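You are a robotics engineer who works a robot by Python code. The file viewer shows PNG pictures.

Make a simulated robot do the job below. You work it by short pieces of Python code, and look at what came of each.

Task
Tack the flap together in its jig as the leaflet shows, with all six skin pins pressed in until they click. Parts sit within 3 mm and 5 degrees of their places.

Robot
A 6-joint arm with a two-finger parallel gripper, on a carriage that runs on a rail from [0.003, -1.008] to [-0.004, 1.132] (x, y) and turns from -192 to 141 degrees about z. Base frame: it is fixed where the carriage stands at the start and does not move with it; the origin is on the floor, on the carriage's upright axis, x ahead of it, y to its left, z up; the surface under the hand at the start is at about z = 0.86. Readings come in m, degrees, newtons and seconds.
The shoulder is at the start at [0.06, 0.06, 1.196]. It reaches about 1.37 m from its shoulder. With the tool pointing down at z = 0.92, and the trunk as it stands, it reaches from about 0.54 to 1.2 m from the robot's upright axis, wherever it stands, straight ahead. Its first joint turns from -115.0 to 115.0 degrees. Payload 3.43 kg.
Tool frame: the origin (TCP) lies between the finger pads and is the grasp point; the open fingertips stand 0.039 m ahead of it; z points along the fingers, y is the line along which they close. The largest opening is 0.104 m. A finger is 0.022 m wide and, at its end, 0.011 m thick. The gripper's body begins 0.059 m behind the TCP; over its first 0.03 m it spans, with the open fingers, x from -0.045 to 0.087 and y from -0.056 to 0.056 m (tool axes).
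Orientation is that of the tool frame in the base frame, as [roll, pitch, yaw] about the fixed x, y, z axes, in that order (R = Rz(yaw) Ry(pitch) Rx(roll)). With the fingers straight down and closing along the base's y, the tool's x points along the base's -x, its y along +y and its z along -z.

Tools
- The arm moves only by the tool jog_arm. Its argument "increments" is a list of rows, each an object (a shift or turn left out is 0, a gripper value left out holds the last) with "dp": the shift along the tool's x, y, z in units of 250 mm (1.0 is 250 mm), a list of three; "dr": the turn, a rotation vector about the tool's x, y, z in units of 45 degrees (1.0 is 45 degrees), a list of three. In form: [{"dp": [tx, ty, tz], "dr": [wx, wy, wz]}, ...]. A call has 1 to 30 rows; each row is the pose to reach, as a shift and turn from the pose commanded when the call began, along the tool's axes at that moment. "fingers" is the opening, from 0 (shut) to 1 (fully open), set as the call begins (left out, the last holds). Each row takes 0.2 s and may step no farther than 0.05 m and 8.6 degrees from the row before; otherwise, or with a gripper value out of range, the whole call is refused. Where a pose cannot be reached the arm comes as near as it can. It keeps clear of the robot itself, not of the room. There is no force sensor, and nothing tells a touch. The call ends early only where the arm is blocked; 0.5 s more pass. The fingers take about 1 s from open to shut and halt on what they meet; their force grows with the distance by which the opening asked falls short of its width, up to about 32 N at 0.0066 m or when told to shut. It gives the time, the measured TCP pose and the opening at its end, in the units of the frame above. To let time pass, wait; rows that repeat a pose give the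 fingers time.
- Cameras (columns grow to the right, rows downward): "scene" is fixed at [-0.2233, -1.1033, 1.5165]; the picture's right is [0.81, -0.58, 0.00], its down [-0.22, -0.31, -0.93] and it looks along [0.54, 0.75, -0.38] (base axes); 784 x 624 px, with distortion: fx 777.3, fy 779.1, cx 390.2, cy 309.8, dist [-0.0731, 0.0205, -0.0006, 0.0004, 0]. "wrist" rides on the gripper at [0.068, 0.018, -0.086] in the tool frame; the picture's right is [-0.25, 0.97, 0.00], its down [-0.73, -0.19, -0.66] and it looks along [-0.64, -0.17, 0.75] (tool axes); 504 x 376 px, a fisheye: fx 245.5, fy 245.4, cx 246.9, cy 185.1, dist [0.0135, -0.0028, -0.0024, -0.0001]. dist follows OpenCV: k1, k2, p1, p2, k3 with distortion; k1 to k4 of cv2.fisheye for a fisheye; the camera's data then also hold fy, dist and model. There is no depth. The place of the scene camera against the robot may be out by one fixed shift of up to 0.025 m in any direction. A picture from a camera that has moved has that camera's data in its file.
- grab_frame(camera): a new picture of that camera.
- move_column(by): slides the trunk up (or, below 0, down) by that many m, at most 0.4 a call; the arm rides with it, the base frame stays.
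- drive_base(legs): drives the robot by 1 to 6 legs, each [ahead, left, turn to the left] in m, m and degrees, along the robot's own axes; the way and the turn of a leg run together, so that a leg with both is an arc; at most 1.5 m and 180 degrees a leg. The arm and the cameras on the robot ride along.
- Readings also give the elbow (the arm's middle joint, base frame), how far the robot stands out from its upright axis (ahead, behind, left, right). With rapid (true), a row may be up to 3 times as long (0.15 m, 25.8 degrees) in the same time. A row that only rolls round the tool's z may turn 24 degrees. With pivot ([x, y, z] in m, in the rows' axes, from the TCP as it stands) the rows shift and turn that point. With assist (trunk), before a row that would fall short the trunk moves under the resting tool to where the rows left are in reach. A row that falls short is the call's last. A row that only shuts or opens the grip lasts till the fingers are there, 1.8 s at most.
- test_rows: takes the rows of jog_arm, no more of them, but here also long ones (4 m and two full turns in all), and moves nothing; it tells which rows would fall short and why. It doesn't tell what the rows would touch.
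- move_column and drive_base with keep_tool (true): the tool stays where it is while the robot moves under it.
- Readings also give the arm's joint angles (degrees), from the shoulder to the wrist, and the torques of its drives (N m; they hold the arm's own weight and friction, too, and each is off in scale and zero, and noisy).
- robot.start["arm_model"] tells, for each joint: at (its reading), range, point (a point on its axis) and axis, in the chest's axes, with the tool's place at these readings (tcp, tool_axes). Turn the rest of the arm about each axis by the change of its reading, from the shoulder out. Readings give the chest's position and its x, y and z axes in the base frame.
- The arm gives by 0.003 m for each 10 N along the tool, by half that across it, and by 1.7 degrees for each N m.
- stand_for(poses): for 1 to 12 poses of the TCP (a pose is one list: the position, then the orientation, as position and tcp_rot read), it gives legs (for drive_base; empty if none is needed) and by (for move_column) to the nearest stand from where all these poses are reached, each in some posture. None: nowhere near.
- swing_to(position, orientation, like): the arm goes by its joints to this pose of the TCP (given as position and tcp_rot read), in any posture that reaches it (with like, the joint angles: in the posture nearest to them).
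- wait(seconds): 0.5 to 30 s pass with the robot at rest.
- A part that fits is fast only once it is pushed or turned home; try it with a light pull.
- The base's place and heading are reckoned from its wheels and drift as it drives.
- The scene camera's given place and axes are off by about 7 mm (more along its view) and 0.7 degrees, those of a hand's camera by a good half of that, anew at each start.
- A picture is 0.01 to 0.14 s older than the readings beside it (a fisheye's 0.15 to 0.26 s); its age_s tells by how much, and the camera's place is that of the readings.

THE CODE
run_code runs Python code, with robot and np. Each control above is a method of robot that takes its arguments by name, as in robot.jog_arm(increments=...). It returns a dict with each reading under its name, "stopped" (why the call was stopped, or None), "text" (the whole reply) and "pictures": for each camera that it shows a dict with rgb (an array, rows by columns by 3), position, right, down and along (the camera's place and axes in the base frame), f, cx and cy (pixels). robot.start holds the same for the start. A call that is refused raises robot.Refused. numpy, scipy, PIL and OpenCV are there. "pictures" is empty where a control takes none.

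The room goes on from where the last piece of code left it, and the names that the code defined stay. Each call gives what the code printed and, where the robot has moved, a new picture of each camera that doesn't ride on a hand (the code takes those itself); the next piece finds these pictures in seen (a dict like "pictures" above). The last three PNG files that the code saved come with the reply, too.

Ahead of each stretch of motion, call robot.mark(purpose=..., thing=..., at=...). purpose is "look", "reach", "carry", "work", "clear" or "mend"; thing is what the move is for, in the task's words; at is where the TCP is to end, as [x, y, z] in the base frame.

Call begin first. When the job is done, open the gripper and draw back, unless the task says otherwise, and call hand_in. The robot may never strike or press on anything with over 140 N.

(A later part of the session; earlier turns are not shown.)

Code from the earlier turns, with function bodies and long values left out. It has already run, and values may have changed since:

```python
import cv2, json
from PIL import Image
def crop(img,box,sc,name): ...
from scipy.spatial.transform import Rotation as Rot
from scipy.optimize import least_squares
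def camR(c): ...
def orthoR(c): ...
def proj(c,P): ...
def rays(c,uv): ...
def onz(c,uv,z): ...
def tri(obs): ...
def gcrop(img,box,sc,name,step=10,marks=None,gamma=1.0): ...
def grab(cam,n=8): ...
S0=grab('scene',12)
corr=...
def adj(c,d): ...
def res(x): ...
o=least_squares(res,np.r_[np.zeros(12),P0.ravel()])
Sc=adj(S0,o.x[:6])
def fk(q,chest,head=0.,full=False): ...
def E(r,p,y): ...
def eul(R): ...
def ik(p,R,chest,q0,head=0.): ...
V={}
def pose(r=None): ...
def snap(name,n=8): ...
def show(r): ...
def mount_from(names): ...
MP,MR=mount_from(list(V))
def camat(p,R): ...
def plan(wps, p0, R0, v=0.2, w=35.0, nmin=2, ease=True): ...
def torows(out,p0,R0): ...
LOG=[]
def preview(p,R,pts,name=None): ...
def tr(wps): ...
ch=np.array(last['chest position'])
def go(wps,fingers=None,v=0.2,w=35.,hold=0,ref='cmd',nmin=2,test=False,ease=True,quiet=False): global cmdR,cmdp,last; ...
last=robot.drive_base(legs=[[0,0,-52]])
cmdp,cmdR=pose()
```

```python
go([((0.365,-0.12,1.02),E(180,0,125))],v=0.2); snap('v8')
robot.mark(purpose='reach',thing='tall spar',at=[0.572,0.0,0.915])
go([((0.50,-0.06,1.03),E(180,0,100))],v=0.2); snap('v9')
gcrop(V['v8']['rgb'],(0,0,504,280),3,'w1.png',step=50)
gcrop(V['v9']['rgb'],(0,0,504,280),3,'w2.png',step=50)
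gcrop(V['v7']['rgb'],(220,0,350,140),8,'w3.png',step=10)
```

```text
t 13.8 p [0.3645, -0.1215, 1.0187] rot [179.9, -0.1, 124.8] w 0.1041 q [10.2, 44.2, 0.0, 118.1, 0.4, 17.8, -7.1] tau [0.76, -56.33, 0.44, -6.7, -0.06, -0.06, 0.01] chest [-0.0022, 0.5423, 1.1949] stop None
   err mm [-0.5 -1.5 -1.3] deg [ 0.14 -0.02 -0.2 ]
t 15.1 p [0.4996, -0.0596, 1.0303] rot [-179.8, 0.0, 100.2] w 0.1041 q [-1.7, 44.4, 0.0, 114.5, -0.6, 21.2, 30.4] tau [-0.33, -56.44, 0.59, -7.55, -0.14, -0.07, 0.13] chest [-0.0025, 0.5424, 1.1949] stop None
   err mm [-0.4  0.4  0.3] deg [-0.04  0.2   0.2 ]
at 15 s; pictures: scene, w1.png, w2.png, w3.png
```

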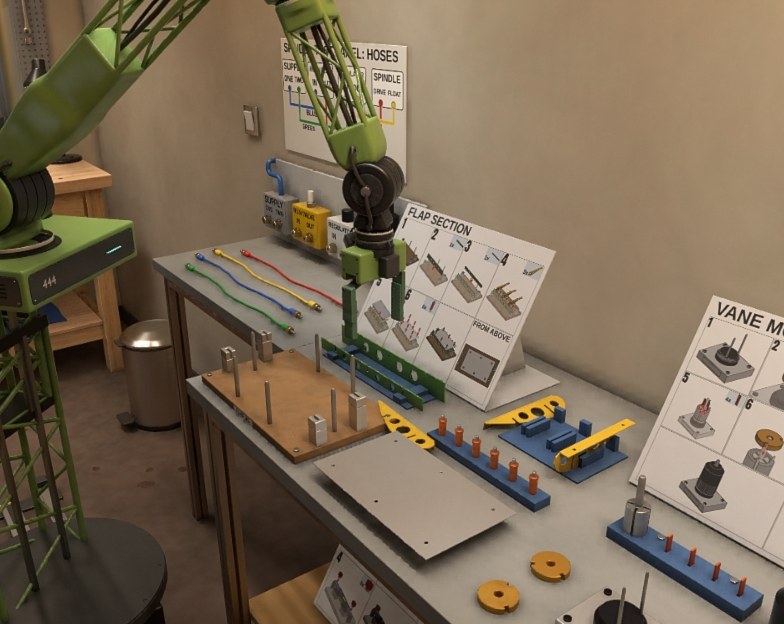

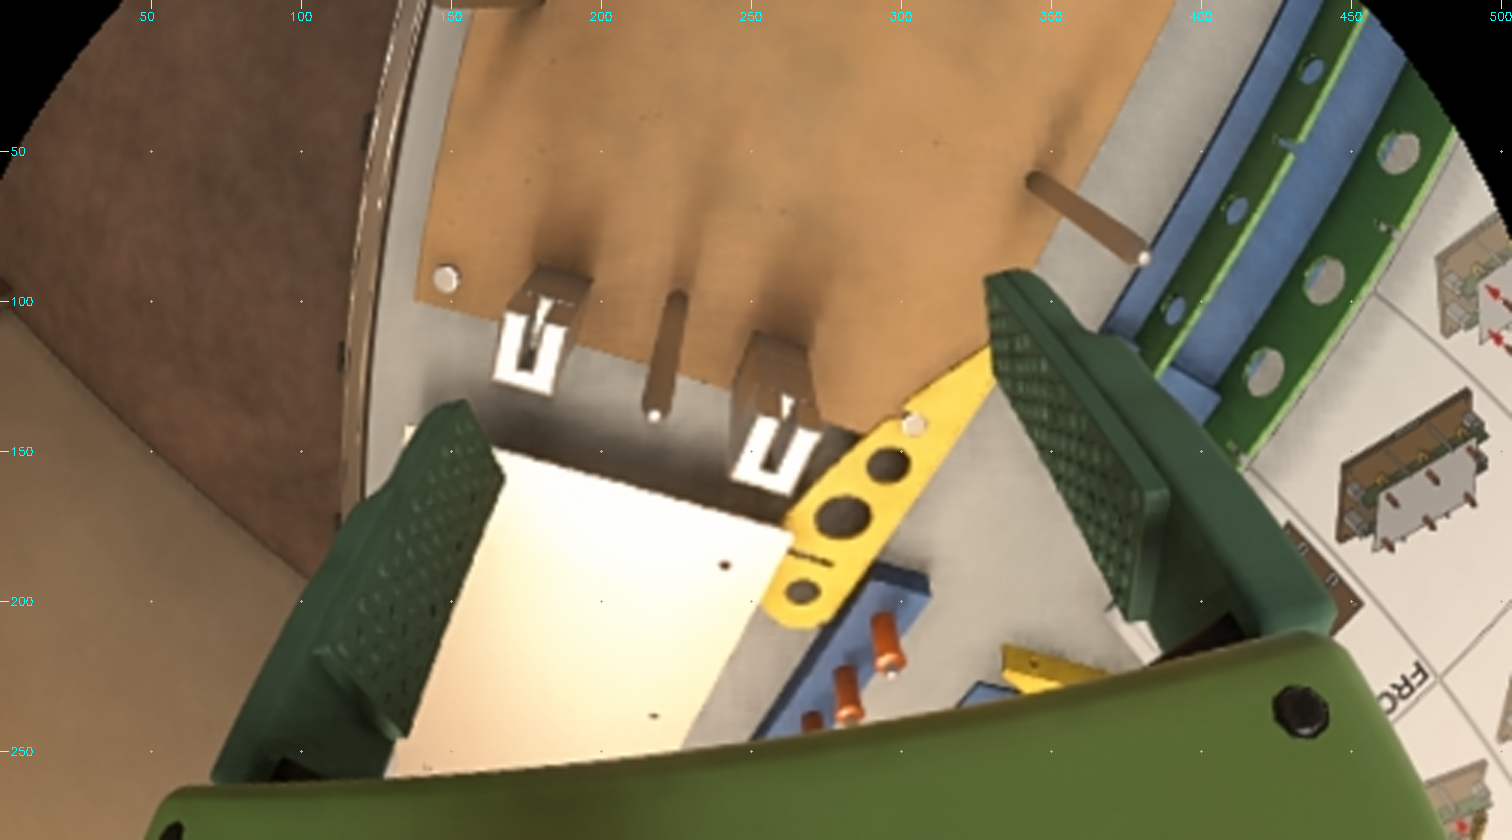

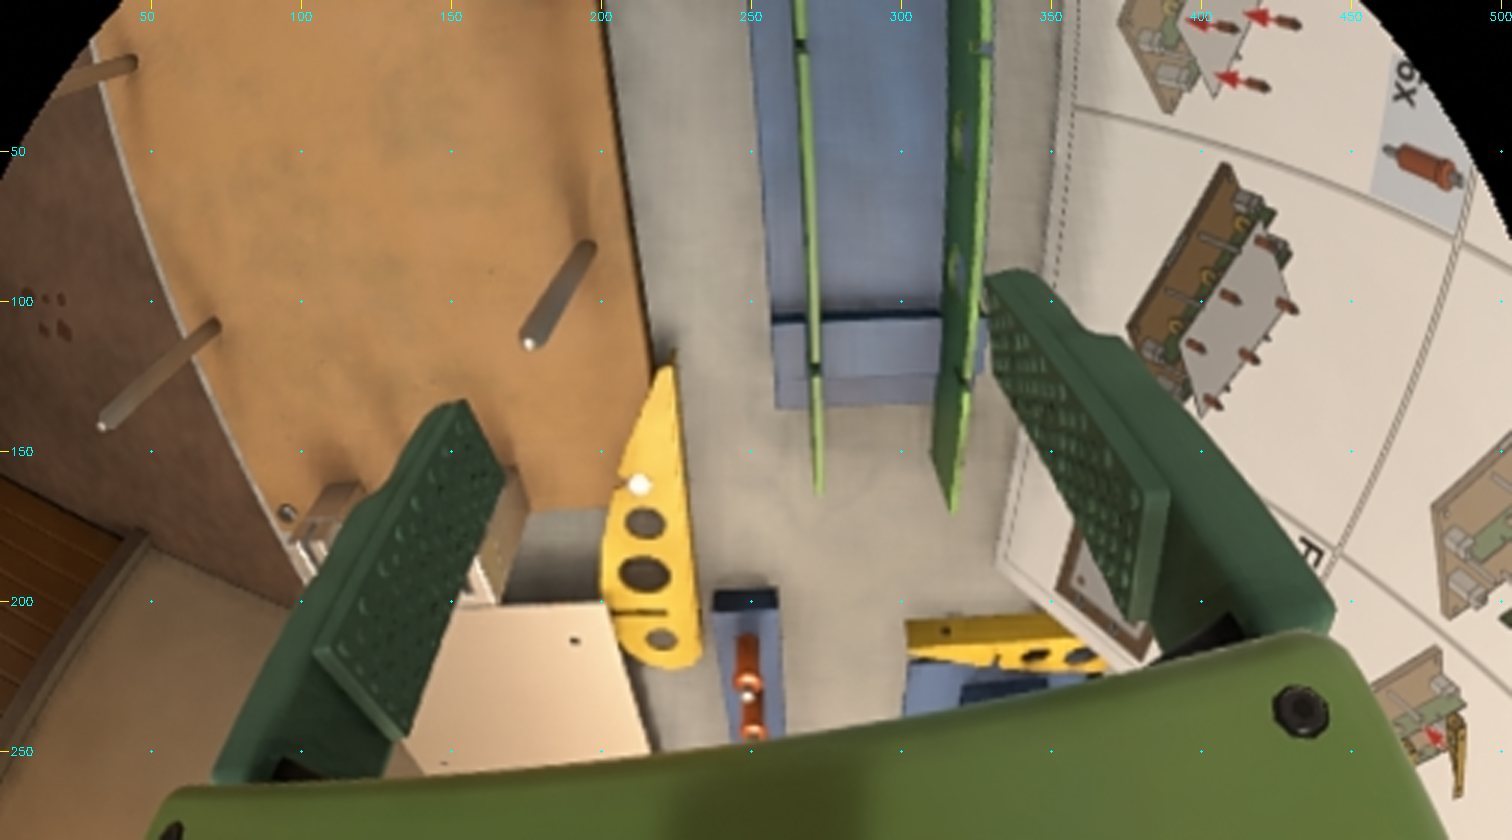

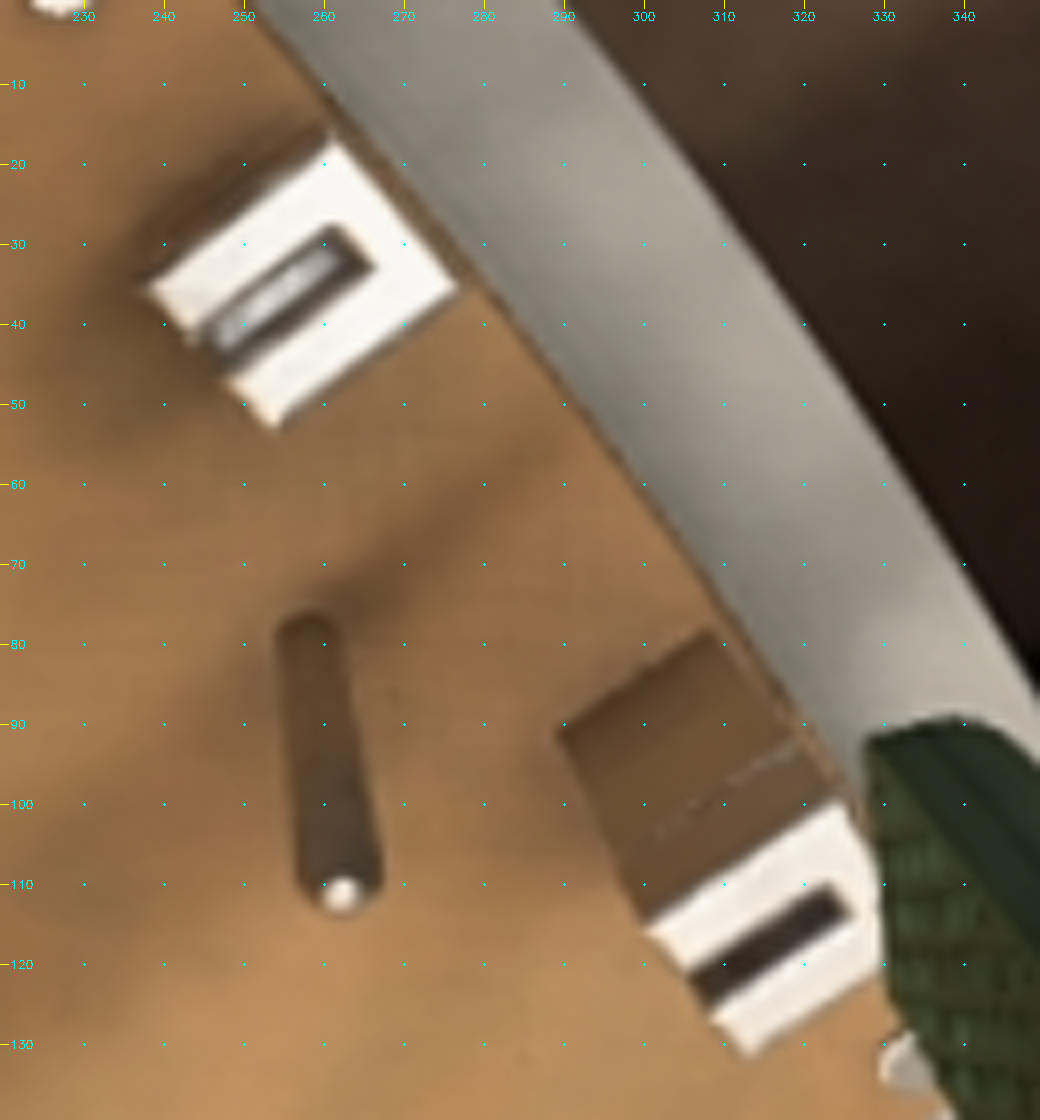

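```python
from scipy.ndimage import map_coordinates, gaussian_filter
raw={'v5':dict(screwNL=(922,175),screwFL=(1121,263),screwNR=(776,522),rodFLt=(893,349),rodFRt=(830,486),sk1=(763,595),sk2=(873,618),ribA_h2=(922,597),ribA_h3=(938,579)),
'v6':dict(screwNL=(762,75),rodLt=(874,254),rodFLt=(634,296),rodFRt=(521,476),rodBLt=(914,474),rodBRt=(778,607),sk2=(590,659),sk4=(538,723),ribA_h1=(630,676),ribA_h2=(655,647),ribA_h3=(682,628),shortR=(772,661)),
'v7':dict(rodLt=(788,334),rodFLt=(353,326),rodFRt=(200,559),rodBLt=(774,680),sk1=(181,643),sk3=(146,707),sk5=(122,752),ribA_h2=(415,750),ribA_h3=(450,740)),
'v8':dict(screwNR=(446,278),rodRt=(654,414),rodBRt=(1144,258),screwFR=(914,424),sk2=(724,565),sk4=(654,716),ribA_h1=(802,591),ribA_h2=(843,516),ribA_h3=(888,464),pin1=(893,673)),
'v9':dict(rodFRt=(102,427),rodBRt=(529,343),screwNR=(287,513),screwFR=(639,484),sk2=(574,640),sk4=(444,763),ribA_h1=(661,638),ribA_h2=(645,573),ribA_h3=(645,522),pin1=(747,695),shortR=(820,495),tallR=(954,511))}
OBS={v:{k:(np.array(u)+0.5)/3-0.5 for k,u in d.items()} for v,d in raw.items()}
OBS['v0']={k:np.array(b) for k,(a,b) in corr.items()}
OBS['S']={k:np.array(a) for k,(a,b) in corr.items()}
OBS['S'].update(screwNL=np.array([209,373.7]),rodFLt=np.array([234.5,356.5]))
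V['S']=S0
def centroid(img,uv,r,sign,ch=None):
    g=img.astype(float); g=g.mean(2) if ch is None else g[...,ch]
    u=np.array(uv,float)
    xs=np.arange(-r,r+.01,0.25); X,Y=np.meshgrid(xs,xs); m=np.hypot(X,Y)<=r
    for i in range(4):
        P=sign*map_coordinates(g,[u[1]+Y,u[0]+X],order=3,mode='nearest',prefilter=True)
        ring=m&(np.hypot(X,Y)>r-0.6); bg=np.percentile(P[ring],70); top=P[m].max()
        w=np.clip(P-(bg+0.4*(top-bg)),0,0.35*(top-bg))*m
        u=u+np.array([(w*X).sum(),(w*Y).sum()])/max(w.sum(),1e-9)
    return u
for v in raw:
    for k,u in OBS[v].items():
        if k.startswith('rod'): n=centroid(V[v]['rgb'],u,2.8,1,2)
        elif k.startswith('sk'): n=centroid(V[v]['rgb'],u,3,-1)
        else: continue
        if np.linalg.norm(n-u)<1.0: OBS[v][k]=n
HE=np.zeros(6); DV={}; SCd=o.x[:6].copy()
def truecam(c,he=None,dv=None):
    he=HE if he is None else he
    Rc=orthoR(c); Rt=Rc@MR.T
    pos=c['position']+Rt@he[:3]; R=Rt@Rot.from_rotvec(he[3:]).as_matrix()@MR
    c2=dict(c); c2['position']=pos; c2['right'],c2['down'],c2['along']=R.T
    return c2 if dv is None else adj(c2,dv)
def BA(OBS,drift=('v0',),sp=0.0004,sr=0.001,extra=None):
    views=[v for v in OBS]; cnt={}
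    for v in views:
        for k in OBS[v]: cnt[k]=cnt.get(k,0)+1
    ks=[k for k in cnt if cnt[k]>=2]
    P0=np.array([tri([((Sc if v=='S' else truecam(V[v])),OBS[v][k]) for v in views if k in OBS[v]])[0] for k in ks])
    idx={v:[i for i,k in enumerate(ks) if k in OBS[v]] for v in views}
    uv={v:np.array([OBS[v][ks[i]] for i in idx[v]]) for v in views}
    nv=len(views)
    def cams(x): return {v:(adj(S0,x[6+6*i:12+6*i]) if v=='S' else truecam(V[v],x[:6],x[6+6*i:12+6*i])) for i,v in enumerate(views)}
    def f(x):
        C=cams(x); P=x[6+6*nv:].reshape(-1,3); r=[x[:3]/0.004,x[3:6]/0.007]
        for i,v in enumerate(views):
            d=x[6+6*i:12+6*i]
            e=(proj(C[v],P[idx[v]])-uv[v]).ravel()/0.3
            r.append(np.sign(e)*np.sqrt(2*4*(np.sqrt(1+e*e/4)-1)))
            if v=='S': r+=[d[:3]/0.02,d[3:]/0.015]
            elif v in drift: r+=[d[:3]/np.array([.01,.01,sp]),d[3:]/np.array([sr,sr,0.01])]
            else: r+=[d[:3]/sp,d[3:]/sr]
        return np.concatenate(r)
    x0=np.r_[HE,np.concatenate([SCd if v=='S' else np.zeros(6) for v in views]),P0.ravel()]
    o=least_squares(f,x0,x_scale=1e-3)
    C=cams(o.x); P=dict(zip(ks,o.x[6+6*nv:].reshape(-1,3)))
    cov=np.linalg.inv(o.jac.T@o.jac)
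    print('cost',o.cost,'HE mm',o.x[:3]*1000,'deg',np.degrees(o.x[3:6]),'sd',np.sqrt(np.diag(cov))[:3]*1000,np.degrees(np.sqrt(np.diag(cov))[3:6]))
    for i,v in enumerate(views):
        e=proj(C[v],[P[ks[j]] for j in idx[v]])-uv[v]; d=o.x[6+6*i:12+6*i]
        print(v,np.round(d[:3]*1000,2),np.round(np.degrees(d[3:]),3),'rms',round(float(np.sqrt((e**2).mean())),2),[(ks[j],np.round(ee,1).tolist()) for j,ee in zip(idx[v],e) if np.abs(ee).max()>0.9])
    return o.x[:6],C,P,{v:o.x[6+6*i:12+6*i] for i,v in enumerate(views)}
HE,C,P,DV=BA(OBS); SCd=DV['S']; Sc=C['S']
for k in P: print(k,P[k])
```

```text
cost 495.785177413073 HE mm [-0.6631  1.6096  0.4081] deg [-0.24   -0.2967 -0.7045] sd [1.0061 0.9297 3.9223] [0.0958 0.0885 0.1151]
v5 [ 0.76  0.24 -0.03] [ 0.031 -0.134  0.203] rms 0.45 [('sk2', [0.9, 0.3])]
v6 [-0.7  -0.59 -0.03] [-0.03   0.063 -0.13 ] rms 0.29 [('rodBRt', [-0.9, 0.1])]
v7 [ 0.03  0.22 -0.32] [ 0.07   0.033 -0.063] rms 0.25 []
v8 [0.4  0.17 0.38] [-0.    -0.044 -0.008] rms 0.13 []
v9 [-0.5  -0.04 -0.81] [0.037 0.066 0.012] rms 11.93 [('sk4', [58.4, 0.3])]
v0 [-0.07 -0.33  0.82] [-0.098 -0.064 -0.049] rms 0.32 [('pin1', [-0.3, 1.4]), ('tallR', [0.3, 1.0]), ('pin6', [0.0, 1.5])]
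S [11.24  8.66 -4.96] [ 0.706 -0.635 -0.196] rms 0.14 []
screwNL [0.2756 0.1621 0.8716]
screwFL [0.4513 0.1634 0.8736]
screwNR [ 0.2783 -0.1639  0.8707]
rodFLt [0.2824 0.0539 0.9463]
rodFRt [ 0.2833 -0.0646  0.947 ]
sk1 [ 0.2945 -0.2467  0.8796]
sk2 [ 0.4102 -0.2455  0.8807]
ribA_h2 [ 0.4491 -0.2117  0.8718]
ribA_h3 [ 0.4542 -0.1817  0.8724]
rodLt [0.3546 0.1321 0.9481]
rodBLt [0.4495 0.0557 0.9477]
rodBRt [ 0.4495 -0.0624  0.948 ]
sk4 [ 0.4114 -0.3552  0.8808]
ribA_h1 [ 0.4506 -0.2562  0.8711]
shortR [ 0.5269 -0.1635  0.8831]
sk3 [ 0.2957 -0.3568  0.8793]
sk5 [ 0.2968 -0.4674  0.8788]
rodRt [ 0.3573 -0.1489  0.9468]
screwFR [ 0.4547 -0.1618  0.8724]
pin1 [ 0.4926 -0.2587  0.9052]
tallR [ 0.5775 -0.163   0.8984]
rodFRb [ 0.2845 -0.0627  0.8683]
rodRb [ 0.3585 -0.147   0.8693]
rodBLb [0.4478 0.0555 0.8711]
rodLb [0.3546 0.1302 0.8705]
sk6 [ 0.4125 -0.4656  0.88  ]
skc1 [ 0.2746 -0.2212  0.8789]
skc3 [ 0.2767 -0.4929  0.8783]
skc4 [ 0.433  -0.4901  0.8784]
shortL [0.523  0.1657 0.8839]
pin6 [ 0.4962 -0.4577  0.9031]
ribB_h1 [ 0.7203 -0.2893  0.8685]
ribB_h2 [ 0.6752 -0.2925  0.8682]
ribB_h3 [ 0.6459 -0.2885  0.8686]
postTR [ 0.3955 -0.1605  0.9277]
postSR [ 0.3193 -0.1604  0.9122]
postTL [0.393  0.1607 0.9278]
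jigNRc [ 0.2679 -0.1756  0.8684]
jigFLc [0.4635 0.1763 0.8695]
leafc [ 0.6155 -0.2274  0.8578]
at 15 s; pictures: none, as the robot has not moved
```

```python
OBS['v9']['sk3']=OBS['v9'].pop('sk4')
HE,C,P,DV=BA(OBS); SCd=DV['S']; Sc=C['S']
def toolcam(he=None):
    return truecam(camat(np.zeros(3),np.eye(3)),he)
tips=np.array([[sx*0.011,sy*0.052,0.039] for sy in(1,-1) for sx in(1,-1)])
u=proj(toolcam(),tips); print(u)
a=gcrop(V['v7']['rgb'],(310,75,400,220),7,None,marks=u,gamma=0.55); b=gcrop(V['v8']['rgb'],(90,115,180,260),7,None,marks=u,gamma=0.55)
Image.fromarray(np.hstack([b,a])).save('w1.png')
```

```text
cost 109.35300941317853 HE mm [-0.9213  1.9405  0.4142] deg [-0.2072 -0.248  -0.7134] sd [0.9964 0.93   3.9222] [0.0962 0.0858 0.1153]
v5 [0.81 0.21 0.02] [ 0.018 -0.145  0.208] rms 0.46 [('sk2', [1.0, 0.3])]
v6 [-0.67 -0.59  0.01] [-0.036  0.057 -0.119] rms 0.29 [('rodBRt', [-0.9, 0.1])]
v7 [-0.    0.21 -0.32] [ 0.062  0.037 -0.059] rms 0.25 []
v8 [0.4  0.21 0.36] [-0.004 -0.045  0.003] rms 0.12 []
v9 [-0.54 -0.04 -0.91] [ 0.063  0.057 -0.019] rms 0.26 []
v0 [ 0.25 -0.26  0.84] [-0.103 -0.058 -0.024] rms 0.32 [('pin1', [-0.3, 1.3]), ('tallR', [0.2, 1.0]), ('pin6', [0.0, 1.4])]
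S [12.73  7.69 -4.78] [ 0.731 -0.584 -0.145] rms 0.12 []
[[327.3189  98.7178]
 [329.8572 132.3577]
 [154.0947 138.4457]
 [168.5193 166.1012]]
at 15 s; pictures: w1.png
```

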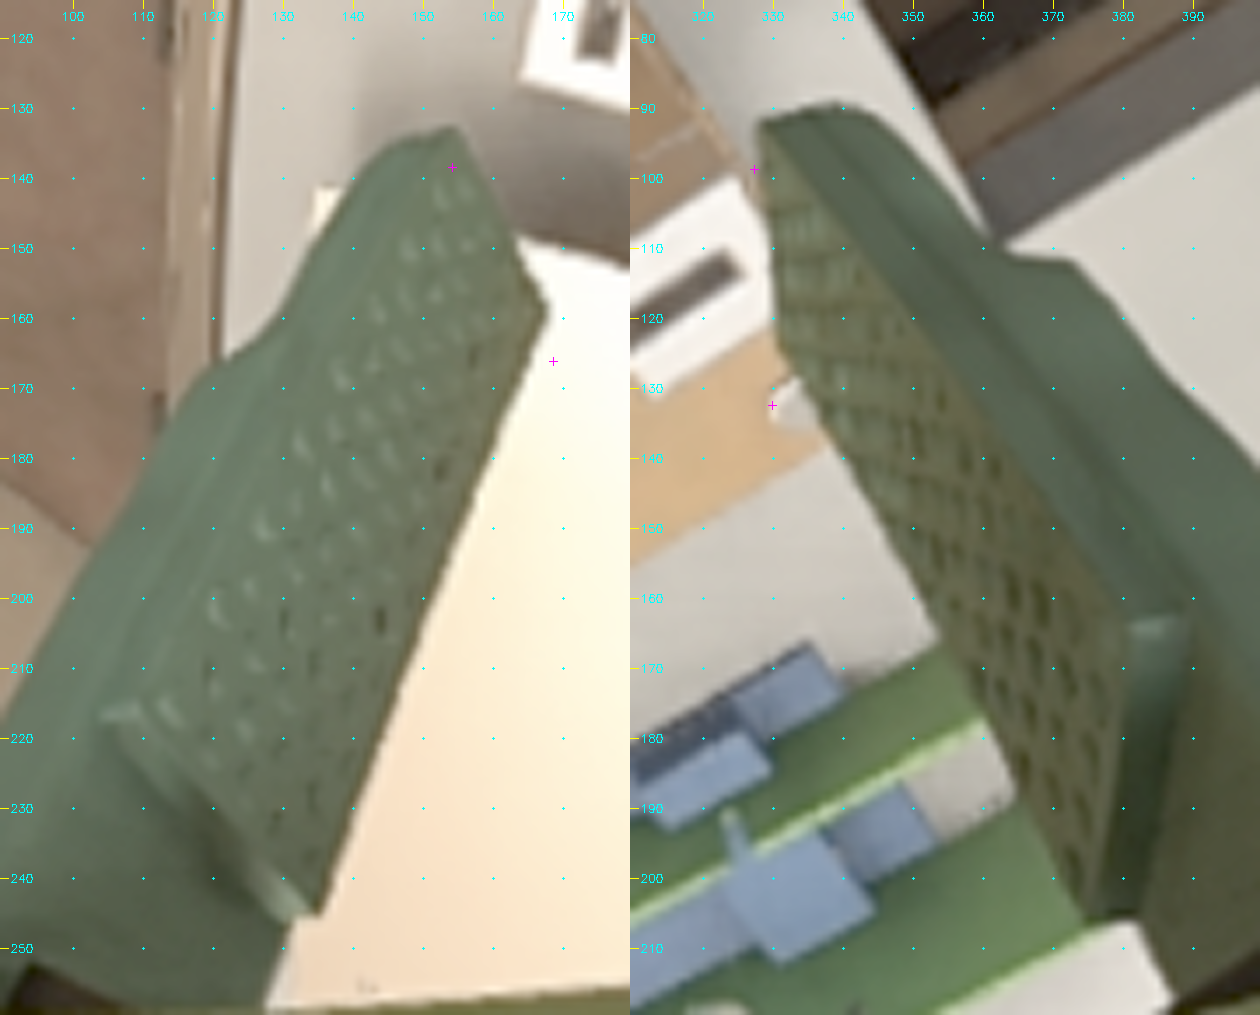

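```python
tipuv=np.array([[327.8,91.7],[331,124],[154.8,132.6],[167.8,159]])
upuv=np.array([[380.5,164.5],[374.5,206],[110.5,216],[135.3,245.5]])
def fres(x):
    c=toolcam(x[:6]); up=tips.copy(); up[:,2]=x[6]; up[:,0]*=x[7]; t=tips.copy(); t[:,0]*=x[7]
    return np.r_[(proj(c,t)-tipuv).ravel()/0.4,(proj(c,up)-upuv).ravel()/0.7,x[:3]/0.004,x[3:6]/0.007,(x[7]-1)/0.03]
of=least_squares(fres,np.r_[np.zeros(6),-0.01,1.],x_scale=1e-3); print(of.x[:3]*1000,np.degrees(of.x[3:6]),of.x[6:],of.fun)
def BA(OBS,drift=('v0',),sp=0.0005,sr=0.0015,fing=True,quiet=False):
    views=[v for v in OBS]; cnt={}
    for v in views:
        for k in OBS[v]: cnt[k]=cnt.get(k,0)+1
    ks=[k for k in cnt if cnt[k]>=2]
    P0=np.array([tri([((Sc if v=='S' else truecam(V[v])),OBS[v][k]) for v in views if k in OBS[v]])[0] for k in ks])
    idx={v:[i for i,k in enumerate(ks) if k in OBS[v]] for v in views}
    uv={v:np.array([OBS[v][ks[i]] for i in idx[v]]) for v in views}
    nv=len(views)
    def cams(x): return {v:(adj(S0,x[6+6*i:12+6*i]) if v=='S' else truecam(V[v],x[:6],x[6+6*i:12+6*i])) for i,v in enumerate(views)}
    def f(x):
        C=cams(x); P=x[6+6*nv:-2].reshape(-1,3); r=[fres(np.r_[x[:6],x[-2:]])]
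        for i,v in enumerate(views):
            d=x[6+6*i:12+6*i]
            e=(proj(C[v],P[idx[v]])-uv[v]).ravel()/0.3
            r.append(np.sign(e)*np.sqrt(2*4*(np.sqrt(1+e*e/4)-1)))
            if v=='S': r+=[d[:3]/0.02,d[3:]/0.015]
            elif v in drift: r+=[d[:3]/np.array([.01,.01,2*sp]),d[3:]/np.array([2*sr,2*sr,0.01])]
            else: r+=[d[:3]/sp,d[3:]/sr]
        return np.concatenate(r)
    x0=np.r_[HE,np.concatenate([SCd if v=='S' else np.zeros(6) for v in views]),P0.ravel(),of.x[6:]]
    o=least_squares(f,x0,x_scale=1e-3)
    C=cams(o.x); P=dict(zip(ks,o.x[6+6*nv:-2].reshape(-1,3)))
    cov=np.linalg.inv(o.jac.T@o.jac)
    print('cost',o.cost,'HE mm',o.x[:3]*1000,'deg',np.degrees(o.x[3:6]),'sd',np.sqrt(np.diag(cov))[:3]*1000,np.degrees(np.sqrt(np.diag(cov))[3:6]),o.x[-2:]); print('fing',np.round(o.fun[:16],1))
    for i,v in enumerate(views):
        e=proj(C[v],[P[ks[j]] for j in idx[v]])-uv[v]; d=o.x[6+6*i:12+6*i]
        print(v,np.round(d[:3]*1000,2),np.round(np.degrees(d[3:]),3),'rms',round(float(np.sqrt((e**2).mean())),2),[(ks[j],np.round(ee,1).tolist()) for j,ee in zip(idx[v],e) if np.abs(ee).max()>0.9])
    return o.x[:6],C,P,{v:o.x[6+6*i:12+6*i] for i,v in enumerate(views)}
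HE,C,P,DV=BA(OBS); SCd=DV['S']; Sc=C['S']
for k in P: print(k,P[k])
```

```text
[-4.6749  1.9705 -1.0264] [ 0.0725 -0.3432 -0.2516] [-0.0283  0.9416] [-0.0018 -0.0768 -0.9224 -0.2674 -0.662   0.4817  1.1405  0.4825  0.5904  0.0943  0.3454  0.6147 -0.8592 -0.6149  0.7397 -0.8618 -1.1687  0.4926
 -0.2566  0.1808 -0.8557 -0.6273 -1.9462]
cost 97.74818233438963 HE mm [-4.5281  0.9689 -1.4889] deg [-0.2701 -0.2935 -0.5027] sd [0.2321 0.2515 0.3317] [0.0857 0.0966 0.0876] [-0.0285  0.9433]
fing [-0.6  0.6 -1.8  0.2 -0.8  0.2  0.8  0.5  1.3 -0.2  0.8  0.2 -0.4 -0.6  1.2 -0.5]
v5 [ 0.82  0.39 -0.09] [ 0.076 -0.202  0.335] rms 0.33 []
v6 [-0.78 -0.45  0.13] [-0.044  0.066 -0.178] rms 0.29 [('rodBRt', [-1.0, 0.2])]
v7 [-0.44 -0.18 -0.09] [ 0.011  0.088 -0.135] rms 0.24 []
v8 [0.16 0.51 0.56] [-0.009 -0.051 -0.018] rms 0.12 []
v9 [ 0.24 -0.28 -0.94] [0.052 0.007 0.022] rms 0.21 []
v0 [-2.88 -1.03  1.74] [-0.228 -0.15  -0.071] rms 0.28 [('pin1', [-0.2, 1.1]), ('pin6', [0.0, 1.2])]
S [ 8.29  6.47 -6.18] [ 0.797 -0.799 -0.352] rms 0.12 []
screwNL [0.2779 0.1592 0.874 ]
screwFL [0.4535 0.1601 0.8764]
screwNR [ 0.2795 -0.1668  0.8726]
rodFLt [0.2844 0.0511 0.9483]
rodFRt [ 0.2848 -0.0676  0.949 ]
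sk1 [ 0.2952 -0.2499  0.8816]
sk2 [ 0.4109 -0.2487  0.8829]
ribA_h2 [ 0.4499 -0.2151  0.8742]
ribA_h3 [ 0.4551 -0.1851  0.8748]
rodLt [0.3568 0.1292 0.9508]
rodBLt [0.4513 0.0525 0.9502]
rodBRt [ 0.4507 -0.0659  0.9506]
sk4 [ 0.4122 -0.3589  0.883 ]
ribA_h1 [ 0.4513 -0.2596  0.8734]
shortR [ 0.5277 -0.1671  0.8857]
sk3 [ 0.2958 -0.3606  0.8816]
sk5 [ 0.2964 -0.4711  0.8812]
rodRt [ 0.3585 -0.1521  0.949 ]
screwFR [ 0.4556 -0.165   0.8751]
pin1 [ 0.4931 -0.2622  0.9076]
tallR [ 0.5781 -0.1667  0.9011]
rodFRb [ 0.286  -0.0655  0.8704]
rodRb [ 0.3596 -0.1502  0.8716]
rodBLb [0.4497 0.0523 0.8737]
rodLb [0.3568 0.1274 0.8729]
sk6 [ 0.4122 -0.4696  0.8827]
skc1 [ 0.2754 -0.2244  0.8809]
skc3 [ 0.2762 -0.4966  0.8807]
skc4 [ 0.4325 -0.4941  0.8811]
shortL [0.5251 0.1622 0.8869]
pin6 [ 0.4958 -0.4617  0.9057]
ribB_h1 [ 0.7208 -0.2937  0.8718]
ribB_h2 [ 0.6756 -0.2968  0.8714]
ribB_h3 [ 0.6464 -0.2927  0.8717]
postTR [ 0.3965 -0.1638  0.93  ]
postSR [ 0.3203 -0.1635  0.9142]
postTL [0.3952 0.1578 0.9303]
jigNRc [ 0.2689 -0.1786  0.8704]
jigFLc [0.4657 0.173  0.8724]
leafc [ 0.6162 -0.2314  0.8608]
at 15 s; pictures: none, as the robot has not moved
```

```python
def ortho(c,o0,ex,ey,ra,rb,res=0.0001,name=None,step=0.005,gamma=1.0,marks=None,lab=True,grid=True):
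    # picture of the plane o0+a*ex+b*ey; a to the right, b upward
    a=np.arange(ra[0],ra[1],res); b=np.arange(rb[1],rb[0],-res); A,B=np.meshgrid(a,b)
    Pw=np.array(o0)+A[...,None]*np.array(ex)+B[...,None]*np.array(ey)
    uv=proj(c,Pw.reshape(-1,3)).reshape(*A.shape,2).astype(np.float32)
    im=cv2.remap(c['rgb'],uv[...,0],uv[...,1],cv2.INTER_CUBIC)
    if gamma!=1: im=(255*(im/255.)**gamma).astype(np.uint8)
    im=np.ascontiguousarray(im)
    if grid:
        aa=np.arange(np.ceil(ra[0]/step),ra[1]/step)*step; bb=np.arange(np.ceil(rb[0]/step),rb[1]/step)*step
        for x in aa:
            X=int(round((x-ra[0])/res))
            if lab: cv2.putText(im,'%d'%round(x*1000),(X-12,12),0,0.36,(0,255,255),1)
            for y in bb: cv2.circle(im,(X,int(round((rb[1]-y)/res))),1,(0,200,255),-1)
        if lab:
            for y in bb: cv2.putText(im,'%d'%round(y*1000),(0,int(round((rb[1]-y)/res))+4),0,0.36,(0,255,255),1)
    if marks is not None:
        for m in marks:
            m=np.atleast_2d(m); q=np.stack([((m-o0)@np.array(ex)-ra[0])/res,(rb[1]-(m-o0)@np.array(ey))/res],1)
            if len(q)==1: cv2.drawMarker(im,tuple(int(round(t)) for t in q[0]),(255,0,255),cv2.MARKER_CROSS,11,1)
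            else: cv2.polylines(im,[np.round(q*16).astype(np.int32)],False,(255,0,255),1,cv2.LINE_AA,4)
    if name: Image.fromarray(im).save(name)
    return im
def top(c,z,rx,ry,**k): return ortho(c,np.array([0,0,z]),[1,0,0],[0,1,0],rx,ry,**k)
def save(rows,name):
    if not isinstance(rows[0],list): rows=[rows]
    def hs(r):
        h=max(i.shape[0] for i in r); return np.hstack([np.pad(i,((0,h-i.shape[0]),(0,4),(0,0))) for i in r])
    R=[hs(r) for r in rows]; w=max(i.shape[1] for i in R)
    Image.fromarray(np.vstack([np.pad(i,((0,4),(0,w-i.shape[1]),(0,0))) for i in R])).save(name)
rows=[]
for vs,ry in((('v7','v6'),(0.138,0.18)),(('v8','v0'),(-0.185,-0.143))):
    rows.append([top(C[v],z,rx,ry,res=0.0001) for z,rx in((0.9145,(0.302,0.338)),(0.930,(0.378,0.414))) for v in vs])
save(rows,'w1.png')
save([top(C[v],z,rx,(-0.18,0.04),res=0.0002,step=0.01) for z,rx in((0.886,(0.505,0.55)),(0.901,(0.555,0.60))) for v in('v9','v8','v0')],'w2.png')
save([[ortho(C[v],np.array([0.5775,0,0]),[0,-1,0],[0,0,1],(-0.18,0.18),(0.85,0.915),res=0.00025,step=0.01)] for v in('v8','v7','v6','S')],'w3.png')
```

```text
at 15 s; pictures: w1.png, w2.png, w3.png
```

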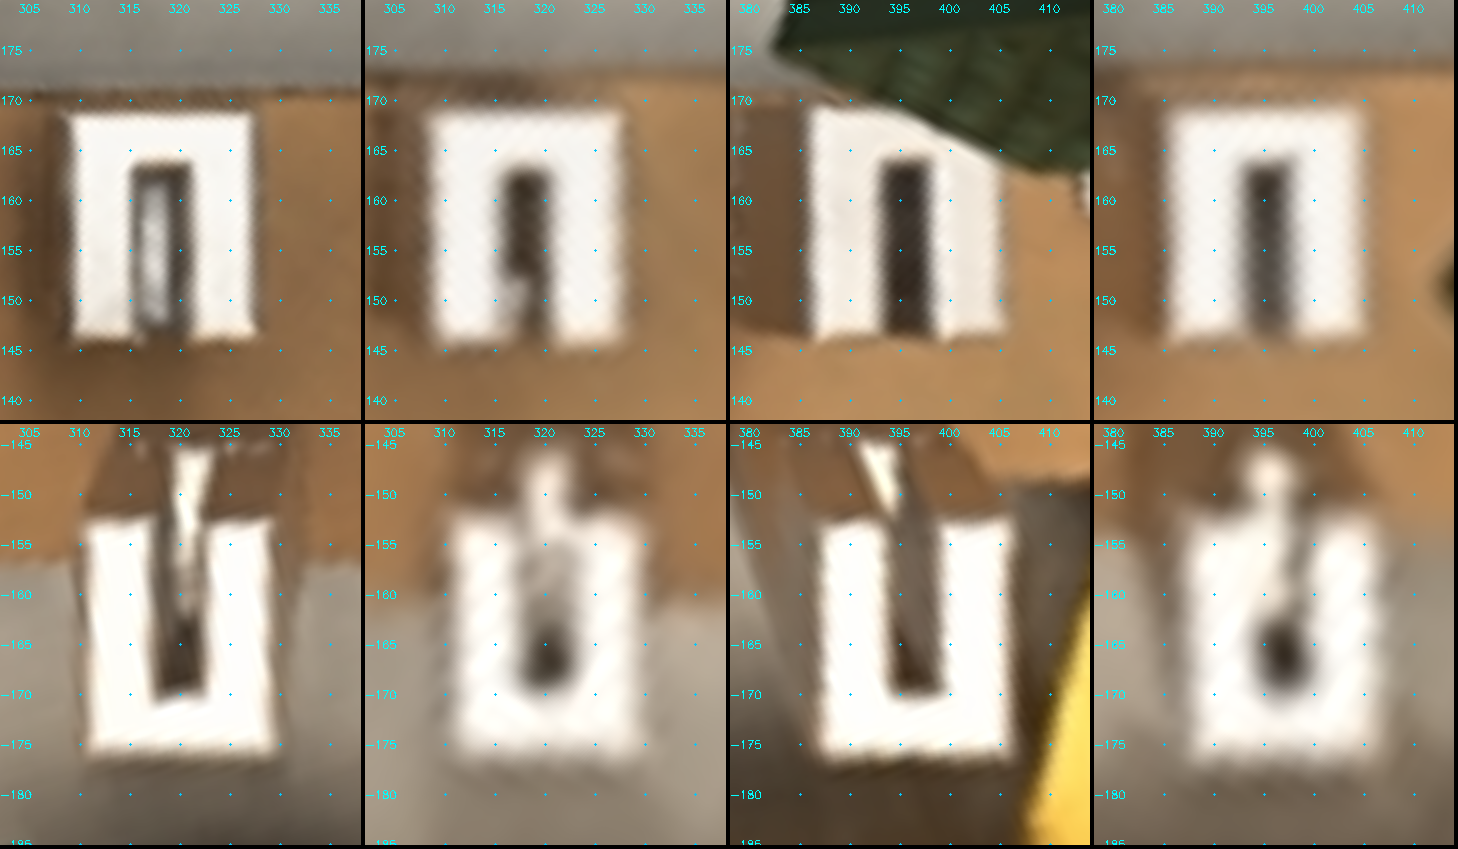

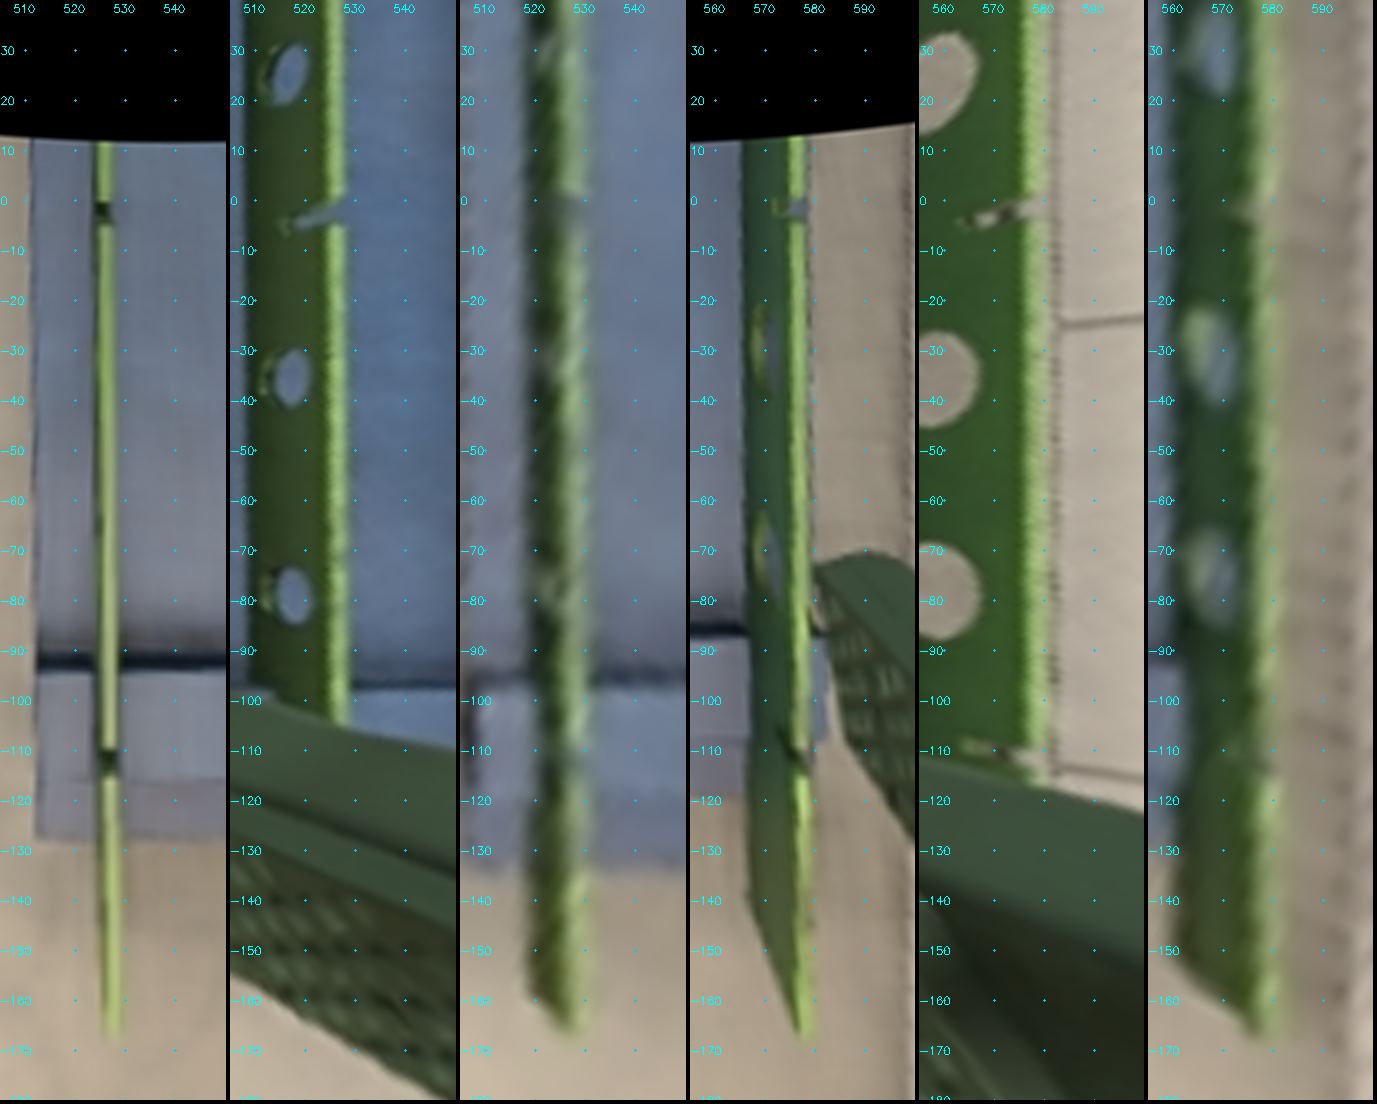

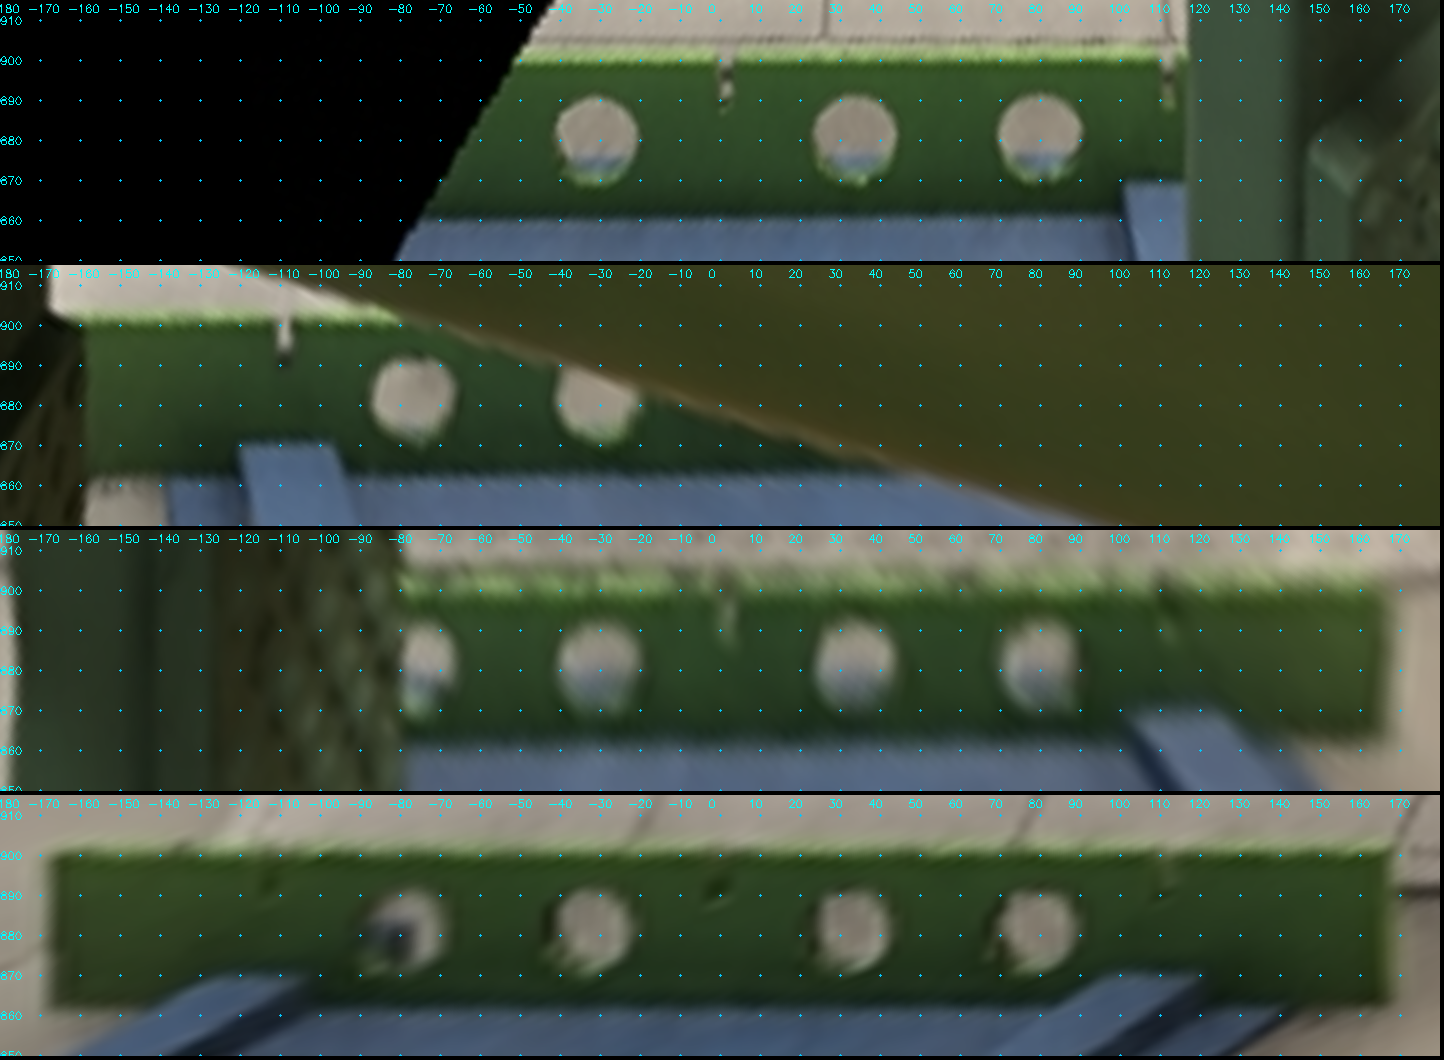

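```python
def onplane(c,uv,p0,n):
    r=rays(c,uv); n=np.array(n,float); t=((np.array(p0)-c['position'])@n)/(r@n); return c['position']+r*t[:,None]
print('leaflet top',onplane(Sc,[556,251],[0,-0.231,0],[0,1,0]))
def tc(name): return C[name] if name in C else truecam(V[name])
go([((0.568,-0.008,0.985),E(180,0,91)),((0.5763,-0.0023,0.948),E(180,0,90.45))],fingers=0.22,v=0.12); snap('v10')
gcrop(V['v10']['rgb'],(0,0,504,280),3,'w1.png',step=50)
c=tc('v10'); p,R=pose()
save([top(c,0.901,(0.555,0.60),(-0.12,0.07),res=0.0002,step=0.005),top(c,0.886,(0.505,0.55),(-0.12,0.07),res=0.0002,step=0.005)],'w2.png')
```

```text
leaflet top [[ 0.7641 -0.231   1.124 ]]
t 16.7 p [0.5766, -0.0017, 0.9484] rot [-180.0, -0.1, 90.3] w 0.0224 q [-9.1, 51.1, 0.0, 113.3, 0.4, 15.7, 46.7] tau [0.28, -60.07, 0.0, -6.26, 0.12, -0.09, -0.01] chest [-0.0024, 0.5426, 1.195] stop None
   err mm [0.3 0.6 0.4] deg [ 0.1   0.   -0.15]
at 17 s; pictures: scene, w1.png, w2.png
```

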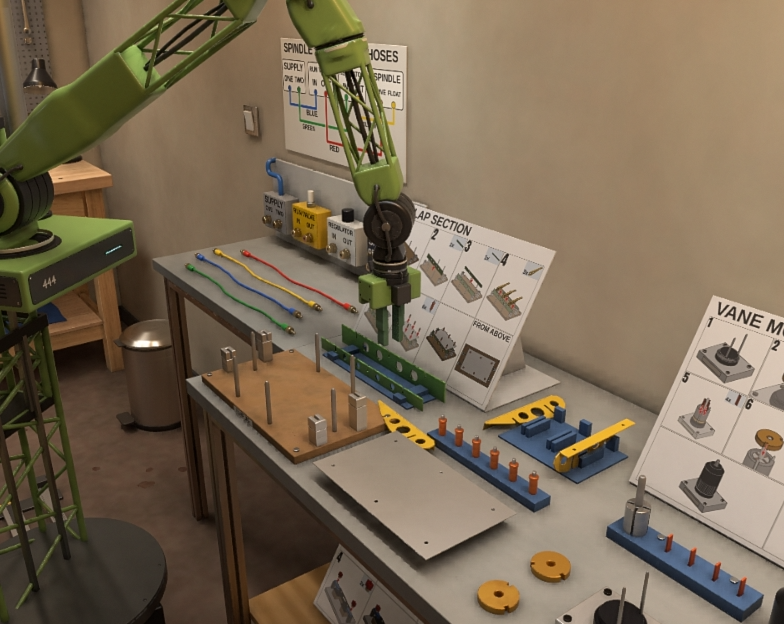

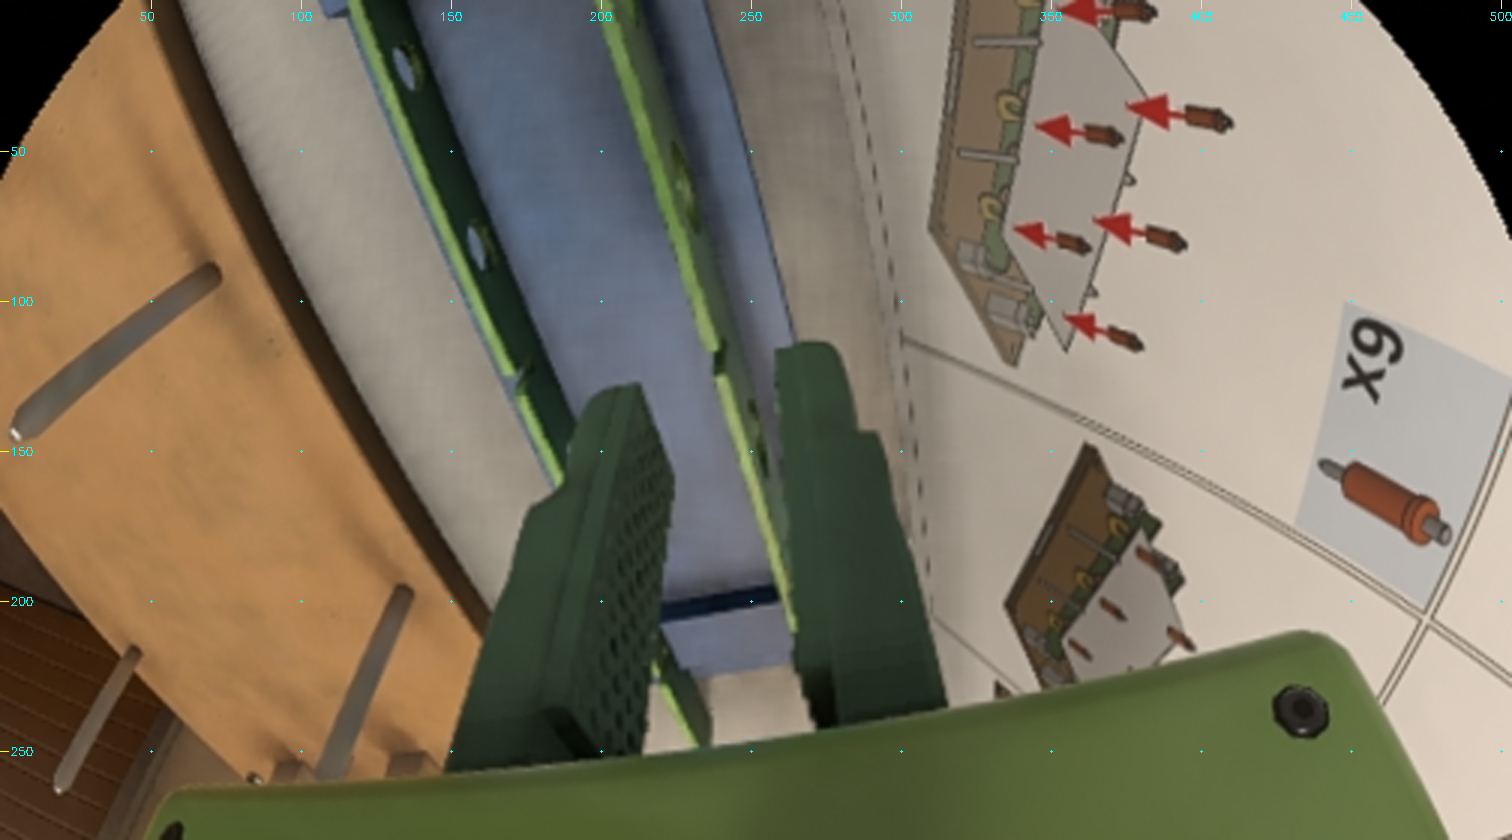

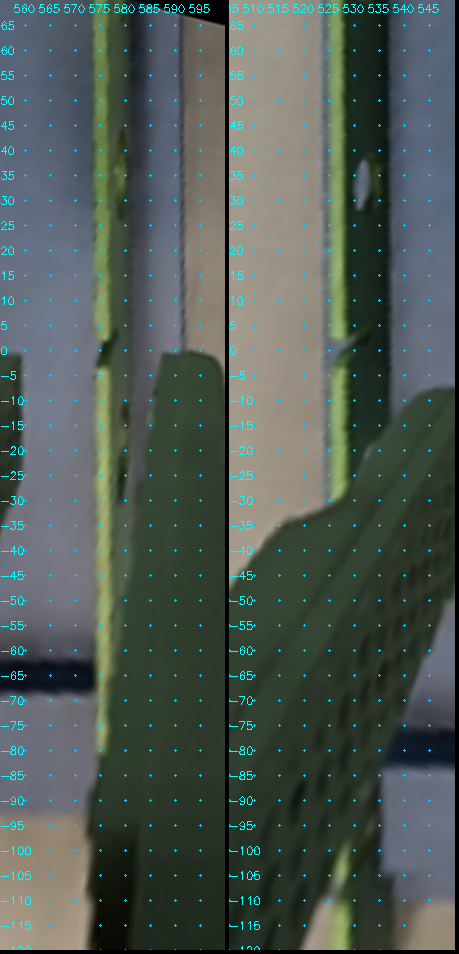

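```python
def ob(v,k,X): OBS.setdefault(v,{})[k]=proj(tc(v),np.array(X)/1000.)[0]
rows=[]
for z,x in((0.901,0.5765),(0.886,0.526)):
    rows.append([top(tc(v),z,(x-0.012,x+0.012),(y-0.012,y+0.012),res=0.00008,step=0.002,lab=False,marks=[np.array([x,y,z])]) for v,y in(('v8',-0.002),('v9',-0.002),('v10',-0.002),('v9',-0.112))])
save(rows,'w1.png')
u=proj(toolcam(),np.array([[sx*0.0104,sy*0.0112,0.039] for sy in(1,-1) for sx in(1,-1)])); print(u)
gcrop(V['v10']['rgb'],(170,100,310,260),7,'w2.png',marks=u,gamma=0.55)
save([gcrop(V['v10']['rgb'],b,10,None,step=5,marks=proj(tc('v10'),[P['rodBLt'],P['rodFRt'],P['screwNR']])) for b in((0,125,35,160),(5,240,40,275),(70,240,105,275))],'w3.png')
```

```text
[[255.817  105.6654]
 [263.7081 136.9468]
 [217.1136 114.9183]
 [227.5998 144.8295]]
at 17 s; pictures: w1.png, w2.png, w3.png
```

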